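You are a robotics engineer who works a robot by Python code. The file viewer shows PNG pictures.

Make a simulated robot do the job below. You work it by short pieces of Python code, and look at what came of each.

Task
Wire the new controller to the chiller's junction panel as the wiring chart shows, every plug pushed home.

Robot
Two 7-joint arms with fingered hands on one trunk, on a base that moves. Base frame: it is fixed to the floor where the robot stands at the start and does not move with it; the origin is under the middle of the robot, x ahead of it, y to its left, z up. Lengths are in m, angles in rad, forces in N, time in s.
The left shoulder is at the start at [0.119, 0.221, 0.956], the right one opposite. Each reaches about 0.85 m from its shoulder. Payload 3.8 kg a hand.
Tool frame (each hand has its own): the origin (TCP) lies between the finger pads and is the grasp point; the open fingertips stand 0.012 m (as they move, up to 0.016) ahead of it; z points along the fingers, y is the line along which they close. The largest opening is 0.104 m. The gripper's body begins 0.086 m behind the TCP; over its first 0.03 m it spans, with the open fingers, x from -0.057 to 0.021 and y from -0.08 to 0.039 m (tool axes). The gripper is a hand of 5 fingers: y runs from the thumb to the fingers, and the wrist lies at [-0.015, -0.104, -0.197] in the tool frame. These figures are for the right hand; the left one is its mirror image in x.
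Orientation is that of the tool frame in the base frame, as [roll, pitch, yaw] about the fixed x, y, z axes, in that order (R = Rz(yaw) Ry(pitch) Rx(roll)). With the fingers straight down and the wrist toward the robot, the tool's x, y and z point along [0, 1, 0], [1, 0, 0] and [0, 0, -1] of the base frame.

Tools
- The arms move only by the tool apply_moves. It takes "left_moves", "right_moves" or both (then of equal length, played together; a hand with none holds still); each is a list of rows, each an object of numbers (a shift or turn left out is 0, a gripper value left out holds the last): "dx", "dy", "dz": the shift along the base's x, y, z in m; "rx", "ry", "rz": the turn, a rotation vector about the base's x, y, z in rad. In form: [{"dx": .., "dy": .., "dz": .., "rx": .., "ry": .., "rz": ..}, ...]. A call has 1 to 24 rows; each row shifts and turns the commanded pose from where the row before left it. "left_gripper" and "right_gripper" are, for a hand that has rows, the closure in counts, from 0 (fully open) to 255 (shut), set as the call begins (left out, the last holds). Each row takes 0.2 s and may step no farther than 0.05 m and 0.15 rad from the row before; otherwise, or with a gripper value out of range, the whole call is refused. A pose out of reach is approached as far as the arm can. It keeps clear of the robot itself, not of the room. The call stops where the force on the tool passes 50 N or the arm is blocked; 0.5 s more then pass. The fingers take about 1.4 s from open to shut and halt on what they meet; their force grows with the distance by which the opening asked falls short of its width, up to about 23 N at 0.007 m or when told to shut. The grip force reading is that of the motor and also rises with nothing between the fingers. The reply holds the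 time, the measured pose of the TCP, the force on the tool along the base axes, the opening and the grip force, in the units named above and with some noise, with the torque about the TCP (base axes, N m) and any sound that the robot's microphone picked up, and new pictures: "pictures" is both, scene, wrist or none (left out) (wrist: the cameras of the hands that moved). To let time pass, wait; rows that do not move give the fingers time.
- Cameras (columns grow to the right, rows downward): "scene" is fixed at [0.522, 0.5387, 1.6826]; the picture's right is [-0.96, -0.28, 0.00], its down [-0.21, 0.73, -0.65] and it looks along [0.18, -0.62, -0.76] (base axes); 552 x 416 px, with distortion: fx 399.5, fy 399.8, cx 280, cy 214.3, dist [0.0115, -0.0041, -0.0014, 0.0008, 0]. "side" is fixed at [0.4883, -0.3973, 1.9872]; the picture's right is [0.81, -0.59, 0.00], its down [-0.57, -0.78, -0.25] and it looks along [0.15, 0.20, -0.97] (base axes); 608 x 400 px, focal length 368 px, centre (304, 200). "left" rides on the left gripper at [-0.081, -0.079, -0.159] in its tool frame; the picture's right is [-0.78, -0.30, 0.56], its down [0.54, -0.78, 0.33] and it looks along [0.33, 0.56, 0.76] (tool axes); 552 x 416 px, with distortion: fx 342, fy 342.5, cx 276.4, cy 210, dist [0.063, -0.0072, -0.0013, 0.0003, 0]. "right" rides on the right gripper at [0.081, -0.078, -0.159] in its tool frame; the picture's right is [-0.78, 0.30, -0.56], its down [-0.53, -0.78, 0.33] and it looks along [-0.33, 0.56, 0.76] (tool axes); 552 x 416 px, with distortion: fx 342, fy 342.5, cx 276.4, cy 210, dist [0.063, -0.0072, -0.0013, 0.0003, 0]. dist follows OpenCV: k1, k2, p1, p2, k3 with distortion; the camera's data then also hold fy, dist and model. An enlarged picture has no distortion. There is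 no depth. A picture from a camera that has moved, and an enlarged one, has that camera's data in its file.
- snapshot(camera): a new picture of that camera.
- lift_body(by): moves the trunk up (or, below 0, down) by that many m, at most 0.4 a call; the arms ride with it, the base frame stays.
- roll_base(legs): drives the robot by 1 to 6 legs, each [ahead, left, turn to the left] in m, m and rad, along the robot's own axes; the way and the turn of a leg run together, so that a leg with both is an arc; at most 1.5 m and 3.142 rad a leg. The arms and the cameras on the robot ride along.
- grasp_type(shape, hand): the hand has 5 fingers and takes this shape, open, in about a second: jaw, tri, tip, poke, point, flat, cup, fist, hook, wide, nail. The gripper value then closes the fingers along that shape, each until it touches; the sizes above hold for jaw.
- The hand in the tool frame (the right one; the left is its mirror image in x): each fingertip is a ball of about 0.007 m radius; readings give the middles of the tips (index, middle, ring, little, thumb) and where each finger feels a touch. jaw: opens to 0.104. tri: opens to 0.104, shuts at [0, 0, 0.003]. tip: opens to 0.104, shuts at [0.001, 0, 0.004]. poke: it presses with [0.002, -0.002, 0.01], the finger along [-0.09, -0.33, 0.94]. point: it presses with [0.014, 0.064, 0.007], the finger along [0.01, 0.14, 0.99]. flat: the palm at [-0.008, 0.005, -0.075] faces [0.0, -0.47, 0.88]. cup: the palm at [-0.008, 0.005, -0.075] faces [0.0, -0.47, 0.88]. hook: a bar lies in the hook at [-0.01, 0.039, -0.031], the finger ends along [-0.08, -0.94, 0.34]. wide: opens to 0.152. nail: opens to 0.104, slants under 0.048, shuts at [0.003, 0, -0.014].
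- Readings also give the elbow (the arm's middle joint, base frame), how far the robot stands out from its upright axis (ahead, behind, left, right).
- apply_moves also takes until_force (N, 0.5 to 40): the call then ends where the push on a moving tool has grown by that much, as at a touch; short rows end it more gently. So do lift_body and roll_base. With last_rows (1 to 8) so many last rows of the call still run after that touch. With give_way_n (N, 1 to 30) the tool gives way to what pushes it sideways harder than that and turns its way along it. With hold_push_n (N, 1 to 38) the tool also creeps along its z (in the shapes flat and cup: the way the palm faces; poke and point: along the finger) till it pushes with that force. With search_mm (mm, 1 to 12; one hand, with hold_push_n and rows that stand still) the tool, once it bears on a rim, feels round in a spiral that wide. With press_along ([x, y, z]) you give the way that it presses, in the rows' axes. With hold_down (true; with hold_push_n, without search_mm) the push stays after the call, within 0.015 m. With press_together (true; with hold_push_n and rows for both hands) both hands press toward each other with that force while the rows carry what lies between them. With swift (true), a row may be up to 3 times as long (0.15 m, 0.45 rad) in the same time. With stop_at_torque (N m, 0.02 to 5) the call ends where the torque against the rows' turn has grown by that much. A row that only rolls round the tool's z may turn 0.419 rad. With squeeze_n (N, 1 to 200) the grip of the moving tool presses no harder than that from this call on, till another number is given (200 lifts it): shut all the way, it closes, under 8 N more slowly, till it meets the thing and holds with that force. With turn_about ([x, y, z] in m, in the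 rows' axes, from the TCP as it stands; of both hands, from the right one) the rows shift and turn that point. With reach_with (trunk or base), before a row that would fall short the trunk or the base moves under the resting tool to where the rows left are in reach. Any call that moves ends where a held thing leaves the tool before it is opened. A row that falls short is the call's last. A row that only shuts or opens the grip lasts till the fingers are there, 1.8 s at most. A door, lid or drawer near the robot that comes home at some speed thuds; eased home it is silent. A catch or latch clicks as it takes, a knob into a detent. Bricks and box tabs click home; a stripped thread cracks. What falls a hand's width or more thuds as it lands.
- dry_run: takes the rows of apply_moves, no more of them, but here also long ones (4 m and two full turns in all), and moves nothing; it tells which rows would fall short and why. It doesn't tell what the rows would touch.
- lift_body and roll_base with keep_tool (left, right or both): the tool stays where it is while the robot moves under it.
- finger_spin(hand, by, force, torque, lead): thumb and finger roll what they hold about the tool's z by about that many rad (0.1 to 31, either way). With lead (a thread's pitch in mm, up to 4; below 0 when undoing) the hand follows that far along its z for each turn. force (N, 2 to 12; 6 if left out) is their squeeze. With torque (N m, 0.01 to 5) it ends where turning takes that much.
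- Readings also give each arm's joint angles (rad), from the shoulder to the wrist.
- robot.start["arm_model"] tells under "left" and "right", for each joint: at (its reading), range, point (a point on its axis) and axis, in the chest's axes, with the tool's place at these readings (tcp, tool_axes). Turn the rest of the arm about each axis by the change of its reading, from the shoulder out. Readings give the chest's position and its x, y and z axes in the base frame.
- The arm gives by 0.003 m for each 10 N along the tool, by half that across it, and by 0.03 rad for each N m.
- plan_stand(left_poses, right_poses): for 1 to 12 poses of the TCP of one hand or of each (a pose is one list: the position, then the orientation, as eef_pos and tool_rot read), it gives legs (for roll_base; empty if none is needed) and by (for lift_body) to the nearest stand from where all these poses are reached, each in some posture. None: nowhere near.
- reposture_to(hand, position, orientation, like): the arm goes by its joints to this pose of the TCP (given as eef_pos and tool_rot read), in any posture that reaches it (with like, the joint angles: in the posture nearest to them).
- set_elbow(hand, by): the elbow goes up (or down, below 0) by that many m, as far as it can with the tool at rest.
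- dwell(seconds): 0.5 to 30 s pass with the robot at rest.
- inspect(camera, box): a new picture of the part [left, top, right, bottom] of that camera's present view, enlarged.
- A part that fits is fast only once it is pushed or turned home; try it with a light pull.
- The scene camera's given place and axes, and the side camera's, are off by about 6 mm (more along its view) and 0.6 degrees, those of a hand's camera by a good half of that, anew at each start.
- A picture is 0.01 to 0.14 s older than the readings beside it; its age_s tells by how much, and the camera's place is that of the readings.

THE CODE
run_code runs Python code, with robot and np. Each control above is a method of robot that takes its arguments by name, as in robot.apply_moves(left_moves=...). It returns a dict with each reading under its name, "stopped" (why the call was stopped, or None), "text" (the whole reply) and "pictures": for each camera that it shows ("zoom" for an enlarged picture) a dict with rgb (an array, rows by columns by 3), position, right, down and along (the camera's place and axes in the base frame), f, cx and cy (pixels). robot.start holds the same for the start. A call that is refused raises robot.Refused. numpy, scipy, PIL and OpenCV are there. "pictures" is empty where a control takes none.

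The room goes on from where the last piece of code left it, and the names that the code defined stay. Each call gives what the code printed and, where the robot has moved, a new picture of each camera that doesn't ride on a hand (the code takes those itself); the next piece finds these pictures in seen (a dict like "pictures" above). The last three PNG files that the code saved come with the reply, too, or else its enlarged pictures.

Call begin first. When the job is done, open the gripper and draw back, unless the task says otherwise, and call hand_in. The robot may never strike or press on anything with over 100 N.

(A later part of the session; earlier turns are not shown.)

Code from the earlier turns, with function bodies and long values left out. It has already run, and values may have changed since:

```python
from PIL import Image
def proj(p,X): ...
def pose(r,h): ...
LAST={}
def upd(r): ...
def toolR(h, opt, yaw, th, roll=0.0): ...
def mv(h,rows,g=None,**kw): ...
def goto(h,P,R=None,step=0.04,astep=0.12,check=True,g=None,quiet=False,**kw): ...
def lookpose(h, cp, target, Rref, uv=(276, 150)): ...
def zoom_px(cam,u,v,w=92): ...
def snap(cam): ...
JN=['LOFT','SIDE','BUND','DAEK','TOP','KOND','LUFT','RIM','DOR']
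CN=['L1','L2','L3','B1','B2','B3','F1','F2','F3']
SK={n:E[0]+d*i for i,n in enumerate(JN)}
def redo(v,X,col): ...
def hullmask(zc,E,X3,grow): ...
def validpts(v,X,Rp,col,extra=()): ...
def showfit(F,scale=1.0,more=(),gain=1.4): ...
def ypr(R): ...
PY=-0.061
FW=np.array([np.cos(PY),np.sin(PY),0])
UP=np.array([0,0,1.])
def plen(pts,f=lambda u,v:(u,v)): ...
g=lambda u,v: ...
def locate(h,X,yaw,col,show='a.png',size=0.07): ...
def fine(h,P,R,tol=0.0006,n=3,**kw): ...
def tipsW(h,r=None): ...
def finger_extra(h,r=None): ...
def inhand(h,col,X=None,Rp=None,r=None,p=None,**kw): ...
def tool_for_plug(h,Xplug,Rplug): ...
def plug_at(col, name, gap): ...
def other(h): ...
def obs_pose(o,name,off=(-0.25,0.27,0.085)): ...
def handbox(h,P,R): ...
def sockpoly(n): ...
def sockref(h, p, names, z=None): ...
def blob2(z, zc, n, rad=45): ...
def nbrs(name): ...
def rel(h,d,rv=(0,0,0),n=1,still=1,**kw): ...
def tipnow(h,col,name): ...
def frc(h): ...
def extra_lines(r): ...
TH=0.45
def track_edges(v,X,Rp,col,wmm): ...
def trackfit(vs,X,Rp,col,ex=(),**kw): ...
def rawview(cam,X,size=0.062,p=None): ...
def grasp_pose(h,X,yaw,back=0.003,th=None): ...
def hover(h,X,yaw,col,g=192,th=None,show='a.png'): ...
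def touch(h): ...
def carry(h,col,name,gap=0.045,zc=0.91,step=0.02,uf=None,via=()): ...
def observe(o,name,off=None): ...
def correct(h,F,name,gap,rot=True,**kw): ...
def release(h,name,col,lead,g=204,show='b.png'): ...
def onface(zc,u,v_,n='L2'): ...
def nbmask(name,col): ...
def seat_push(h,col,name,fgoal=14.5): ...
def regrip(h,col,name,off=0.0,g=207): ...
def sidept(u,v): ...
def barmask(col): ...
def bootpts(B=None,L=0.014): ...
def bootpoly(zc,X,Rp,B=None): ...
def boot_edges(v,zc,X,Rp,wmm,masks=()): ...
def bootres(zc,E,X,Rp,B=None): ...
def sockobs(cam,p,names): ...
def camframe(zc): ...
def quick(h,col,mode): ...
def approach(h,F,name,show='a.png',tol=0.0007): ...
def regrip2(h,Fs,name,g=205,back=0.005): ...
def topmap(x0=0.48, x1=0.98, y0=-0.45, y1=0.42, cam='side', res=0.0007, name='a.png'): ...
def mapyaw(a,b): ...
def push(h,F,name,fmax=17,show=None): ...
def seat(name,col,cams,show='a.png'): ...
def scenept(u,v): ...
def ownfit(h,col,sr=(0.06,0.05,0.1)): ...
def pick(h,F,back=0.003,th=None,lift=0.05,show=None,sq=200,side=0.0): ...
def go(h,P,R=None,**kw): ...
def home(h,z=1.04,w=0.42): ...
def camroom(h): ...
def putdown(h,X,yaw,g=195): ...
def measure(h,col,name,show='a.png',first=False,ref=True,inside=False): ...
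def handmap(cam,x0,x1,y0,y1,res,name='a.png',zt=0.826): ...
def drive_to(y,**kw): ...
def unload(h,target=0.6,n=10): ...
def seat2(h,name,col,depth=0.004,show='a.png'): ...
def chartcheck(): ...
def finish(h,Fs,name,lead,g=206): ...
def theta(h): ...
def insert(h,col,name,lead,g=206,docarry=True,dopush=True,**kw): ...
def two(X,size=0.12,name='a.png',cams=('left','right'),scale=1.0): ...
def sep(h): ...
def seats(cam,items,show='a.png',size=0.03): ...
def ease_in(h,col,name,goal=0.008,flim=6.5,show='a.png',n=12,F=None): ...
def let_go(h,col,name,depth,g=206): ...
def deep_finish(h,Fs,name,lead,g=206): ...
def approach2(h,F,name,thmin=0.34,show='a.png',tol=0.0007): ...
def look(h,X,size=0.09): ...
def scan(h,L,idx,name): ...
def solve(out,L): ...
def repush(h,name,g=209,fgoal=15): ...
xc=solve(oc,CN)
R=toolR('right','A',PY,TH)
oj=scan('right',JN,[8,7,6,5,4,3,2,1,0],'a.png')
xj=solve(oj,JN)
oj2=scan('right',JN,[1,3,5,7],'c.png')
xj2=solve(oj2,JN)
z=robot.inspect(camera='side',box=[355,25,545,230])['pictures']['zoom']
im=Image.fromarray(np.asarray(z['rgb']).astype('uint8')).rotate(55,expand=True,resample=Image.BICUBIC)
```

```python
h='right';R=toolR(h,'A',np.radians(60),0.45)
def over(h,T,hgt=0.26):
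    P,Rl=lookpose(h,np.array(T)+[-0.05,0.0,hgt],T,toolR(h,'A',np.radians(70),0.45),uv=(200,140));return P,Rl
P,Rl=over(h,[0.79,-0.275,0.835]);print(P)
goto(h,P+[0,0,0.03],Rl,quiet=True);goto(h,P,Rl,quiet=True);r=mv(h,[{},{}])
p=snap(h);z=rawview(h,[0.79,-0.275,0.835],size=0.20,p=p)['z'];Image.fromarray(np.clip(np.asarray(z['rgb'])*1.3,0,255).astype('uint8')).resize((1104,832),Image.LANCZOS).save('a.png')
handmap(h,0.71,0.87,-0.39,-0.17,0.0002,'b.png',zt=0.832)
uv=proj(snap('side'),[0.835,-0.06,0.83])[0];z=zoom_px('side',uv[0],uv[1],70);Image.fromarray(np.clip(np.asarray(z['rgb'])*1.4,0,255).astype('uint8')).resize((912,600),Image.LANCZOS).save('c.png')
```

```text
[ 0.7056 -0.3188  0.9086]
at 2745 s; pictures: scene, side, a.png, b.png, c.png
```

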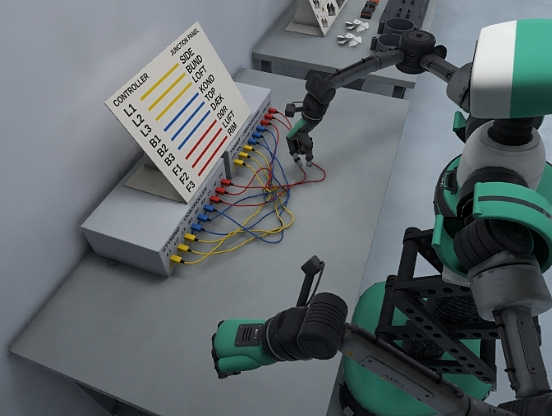

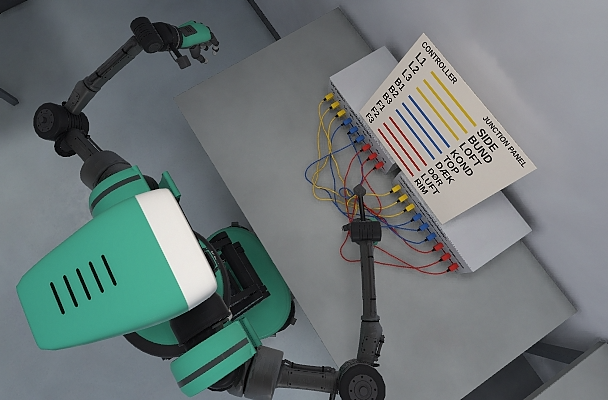

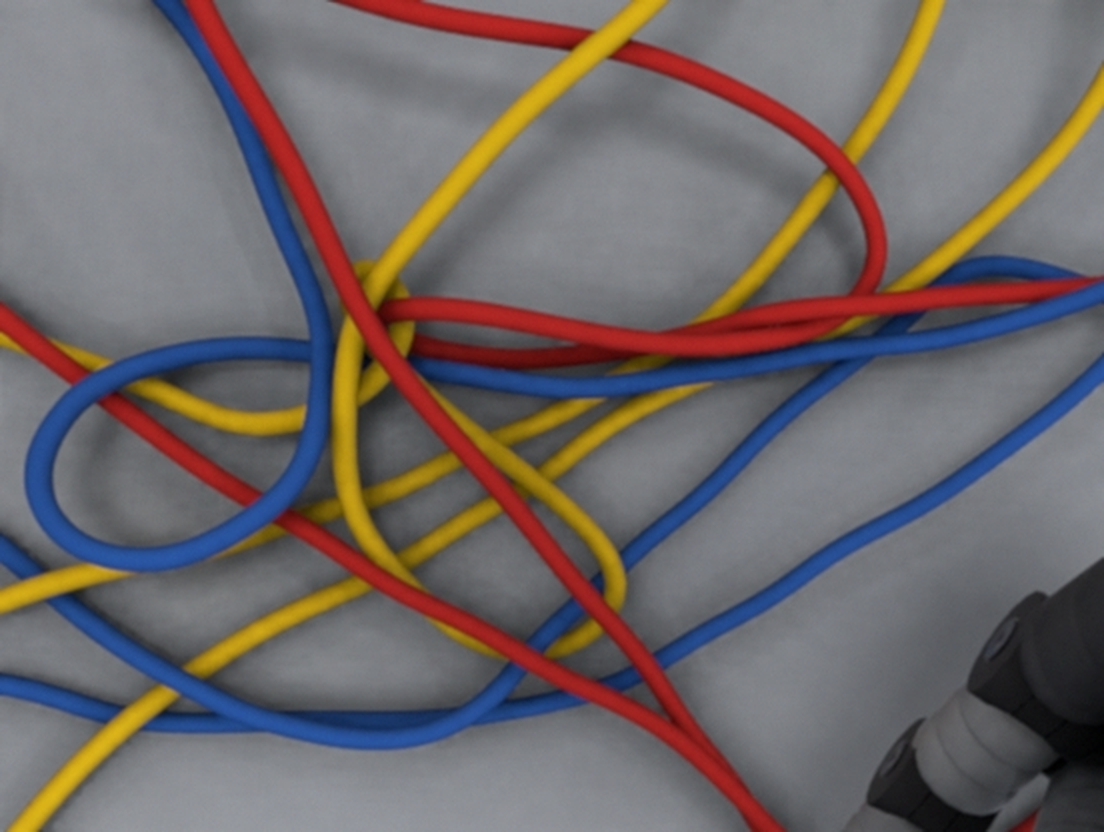

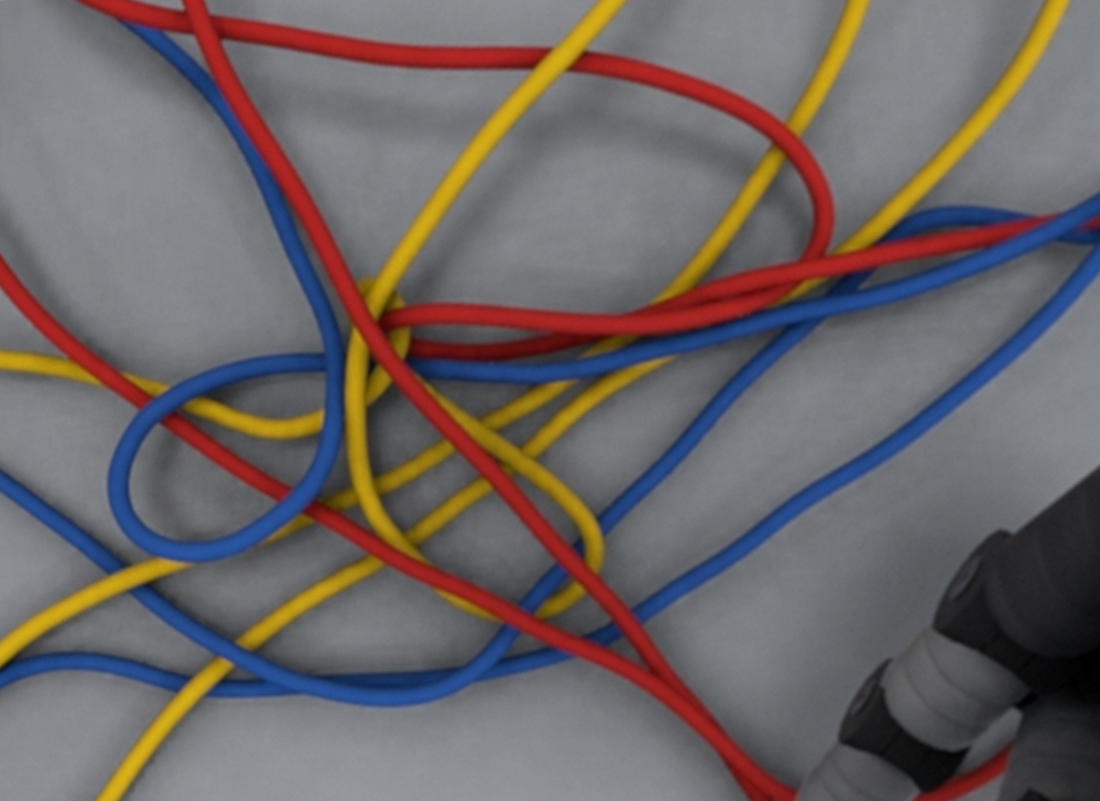

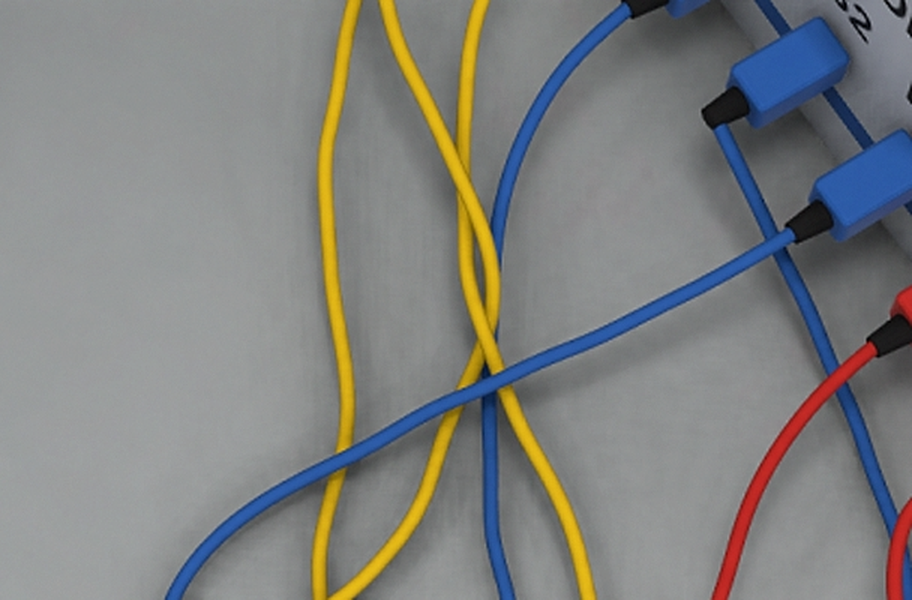

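```python
home('right',z=1.02,w=0.33)
drive_to(0.12)
R=toolR('right','A',PY,TH);goto('right',SK['F2']-0.10*FW+0.09*UP,R,quiet=True)
oc2=scan('right',CN,[7,5,3,1],'a.png');xc2=solve(oc2,CN)
k=np.arange(9)
for nm,x in (('controller before',xc),('controller now',xc2),('junction before',xj),('junction now',xj2)): print(nm,(x-np.polyval(np.polyfit(k,x,1),k)).round(2))
home('right',z=1.06,w=0.35);home('left',z=1.06,w=0.35)
drive_to(-0.14)
r=upd(robot.apply_moves(left_moves=[{}],right_moves=[{}],left_gripper=0,right_gripper=0,squeeze_n=200))
r=upd(robot.dwell(seconds=2))
for s in ('left','right'): print(s,pose(LAST,s)[0],LAST[s+'_finger_gap'],LAST[s+'_contact_force'],touch(s))
try: chartcheck()
except Exception as e: print('chartcheck',e)
```

```text
base [0.2416, 0.1277, -0.06] None []
t=2760.1 right pos=[0.8919, 0.0394, 0.9155] rot=[3.141, -0.447, -0.062] F=[0.0, 0.3, 0.4] gap=0.0204 ff=0.0 stop=None 
   err 0.004 0.0033 q [1.616, -0.003, -1.536, 0.962, 0.75, -1.847, 2.595] elbow [0.5749, -0.0864, 1.1024]
{'L1': 0.24, 'L2': 0.01, 'L3': 0.08, 'B1': -0.14, 'B2': -0.12, 'B3': -0.07, 'F1': -0.19, 'F2': -0.29, 'F3': -0.3} slope 0.1 res 0.01
controller before [ 0.04 -0.07  0.07 -0.03 -0.03  0.04 -0.04 -0.01  0.04]
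controller now [ 0.09 -0.08  0.05 -0.11 -0.04  0.07  0.01 -0.03  0.03]
junction before [ 0.07  0.08 -0.07  0.08 -0.28 -0.04  0.04  0.    0.11]
junction now [ 0.08  0.06 -0.05  0.05 -0.24 -0.02  0.01 -0.01  0.12]
base [0.2246, -0.1366, -0.063] None []
left [0.6407 0.2115 1.0617] 0.098 [1.0, 0.3, 0.4] []
right [ 0.6401 -0.4865  1.059 ] 0.0956 [-0.1, -0.3, 0.0] []
at 2778 s; pictures: scene, side, a.png
```

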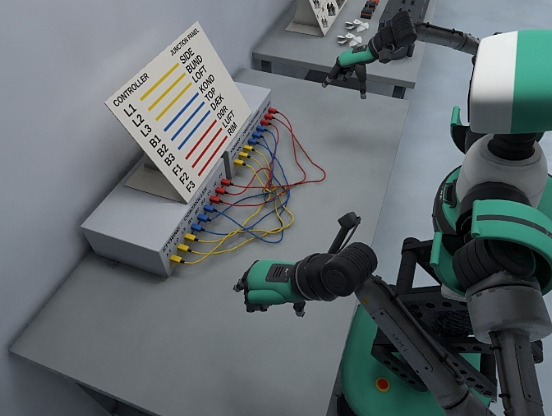

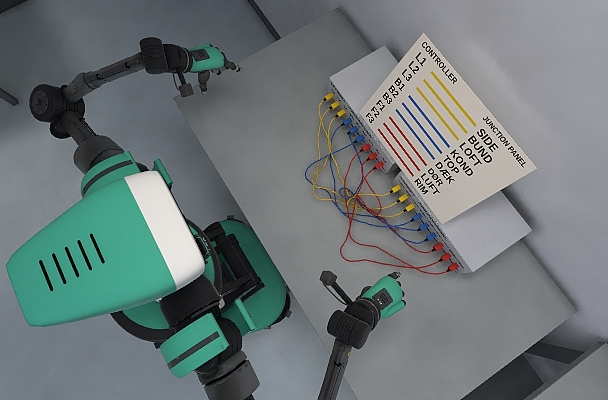

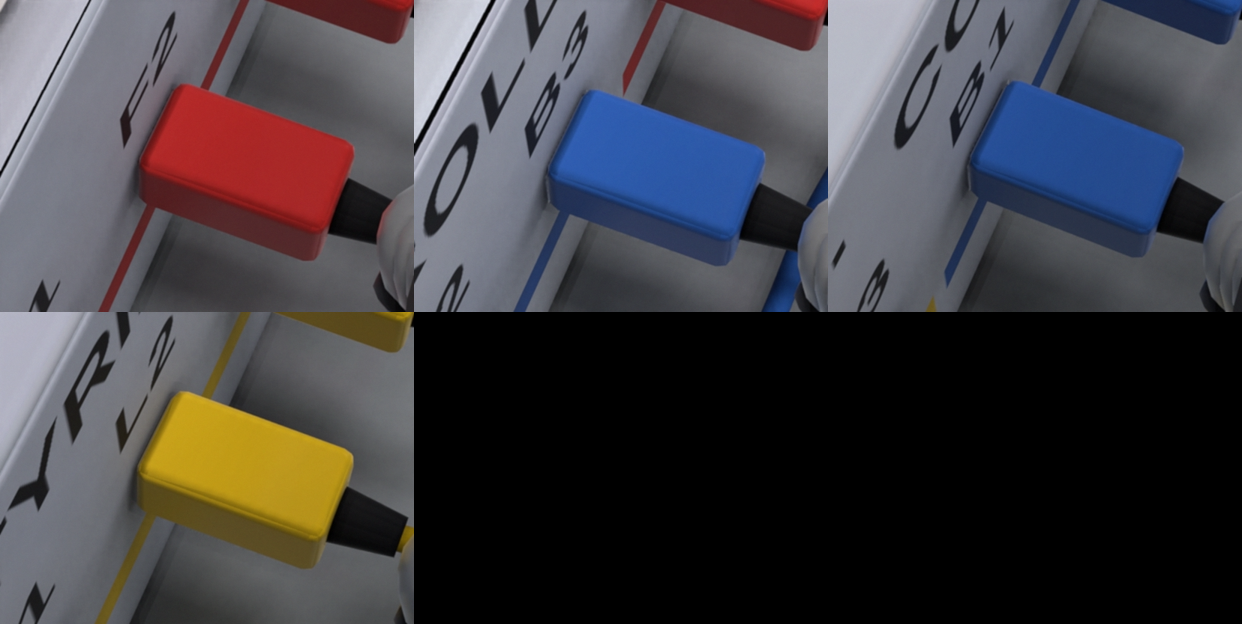

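Request:
hand_in()

```text
Handed in.
```

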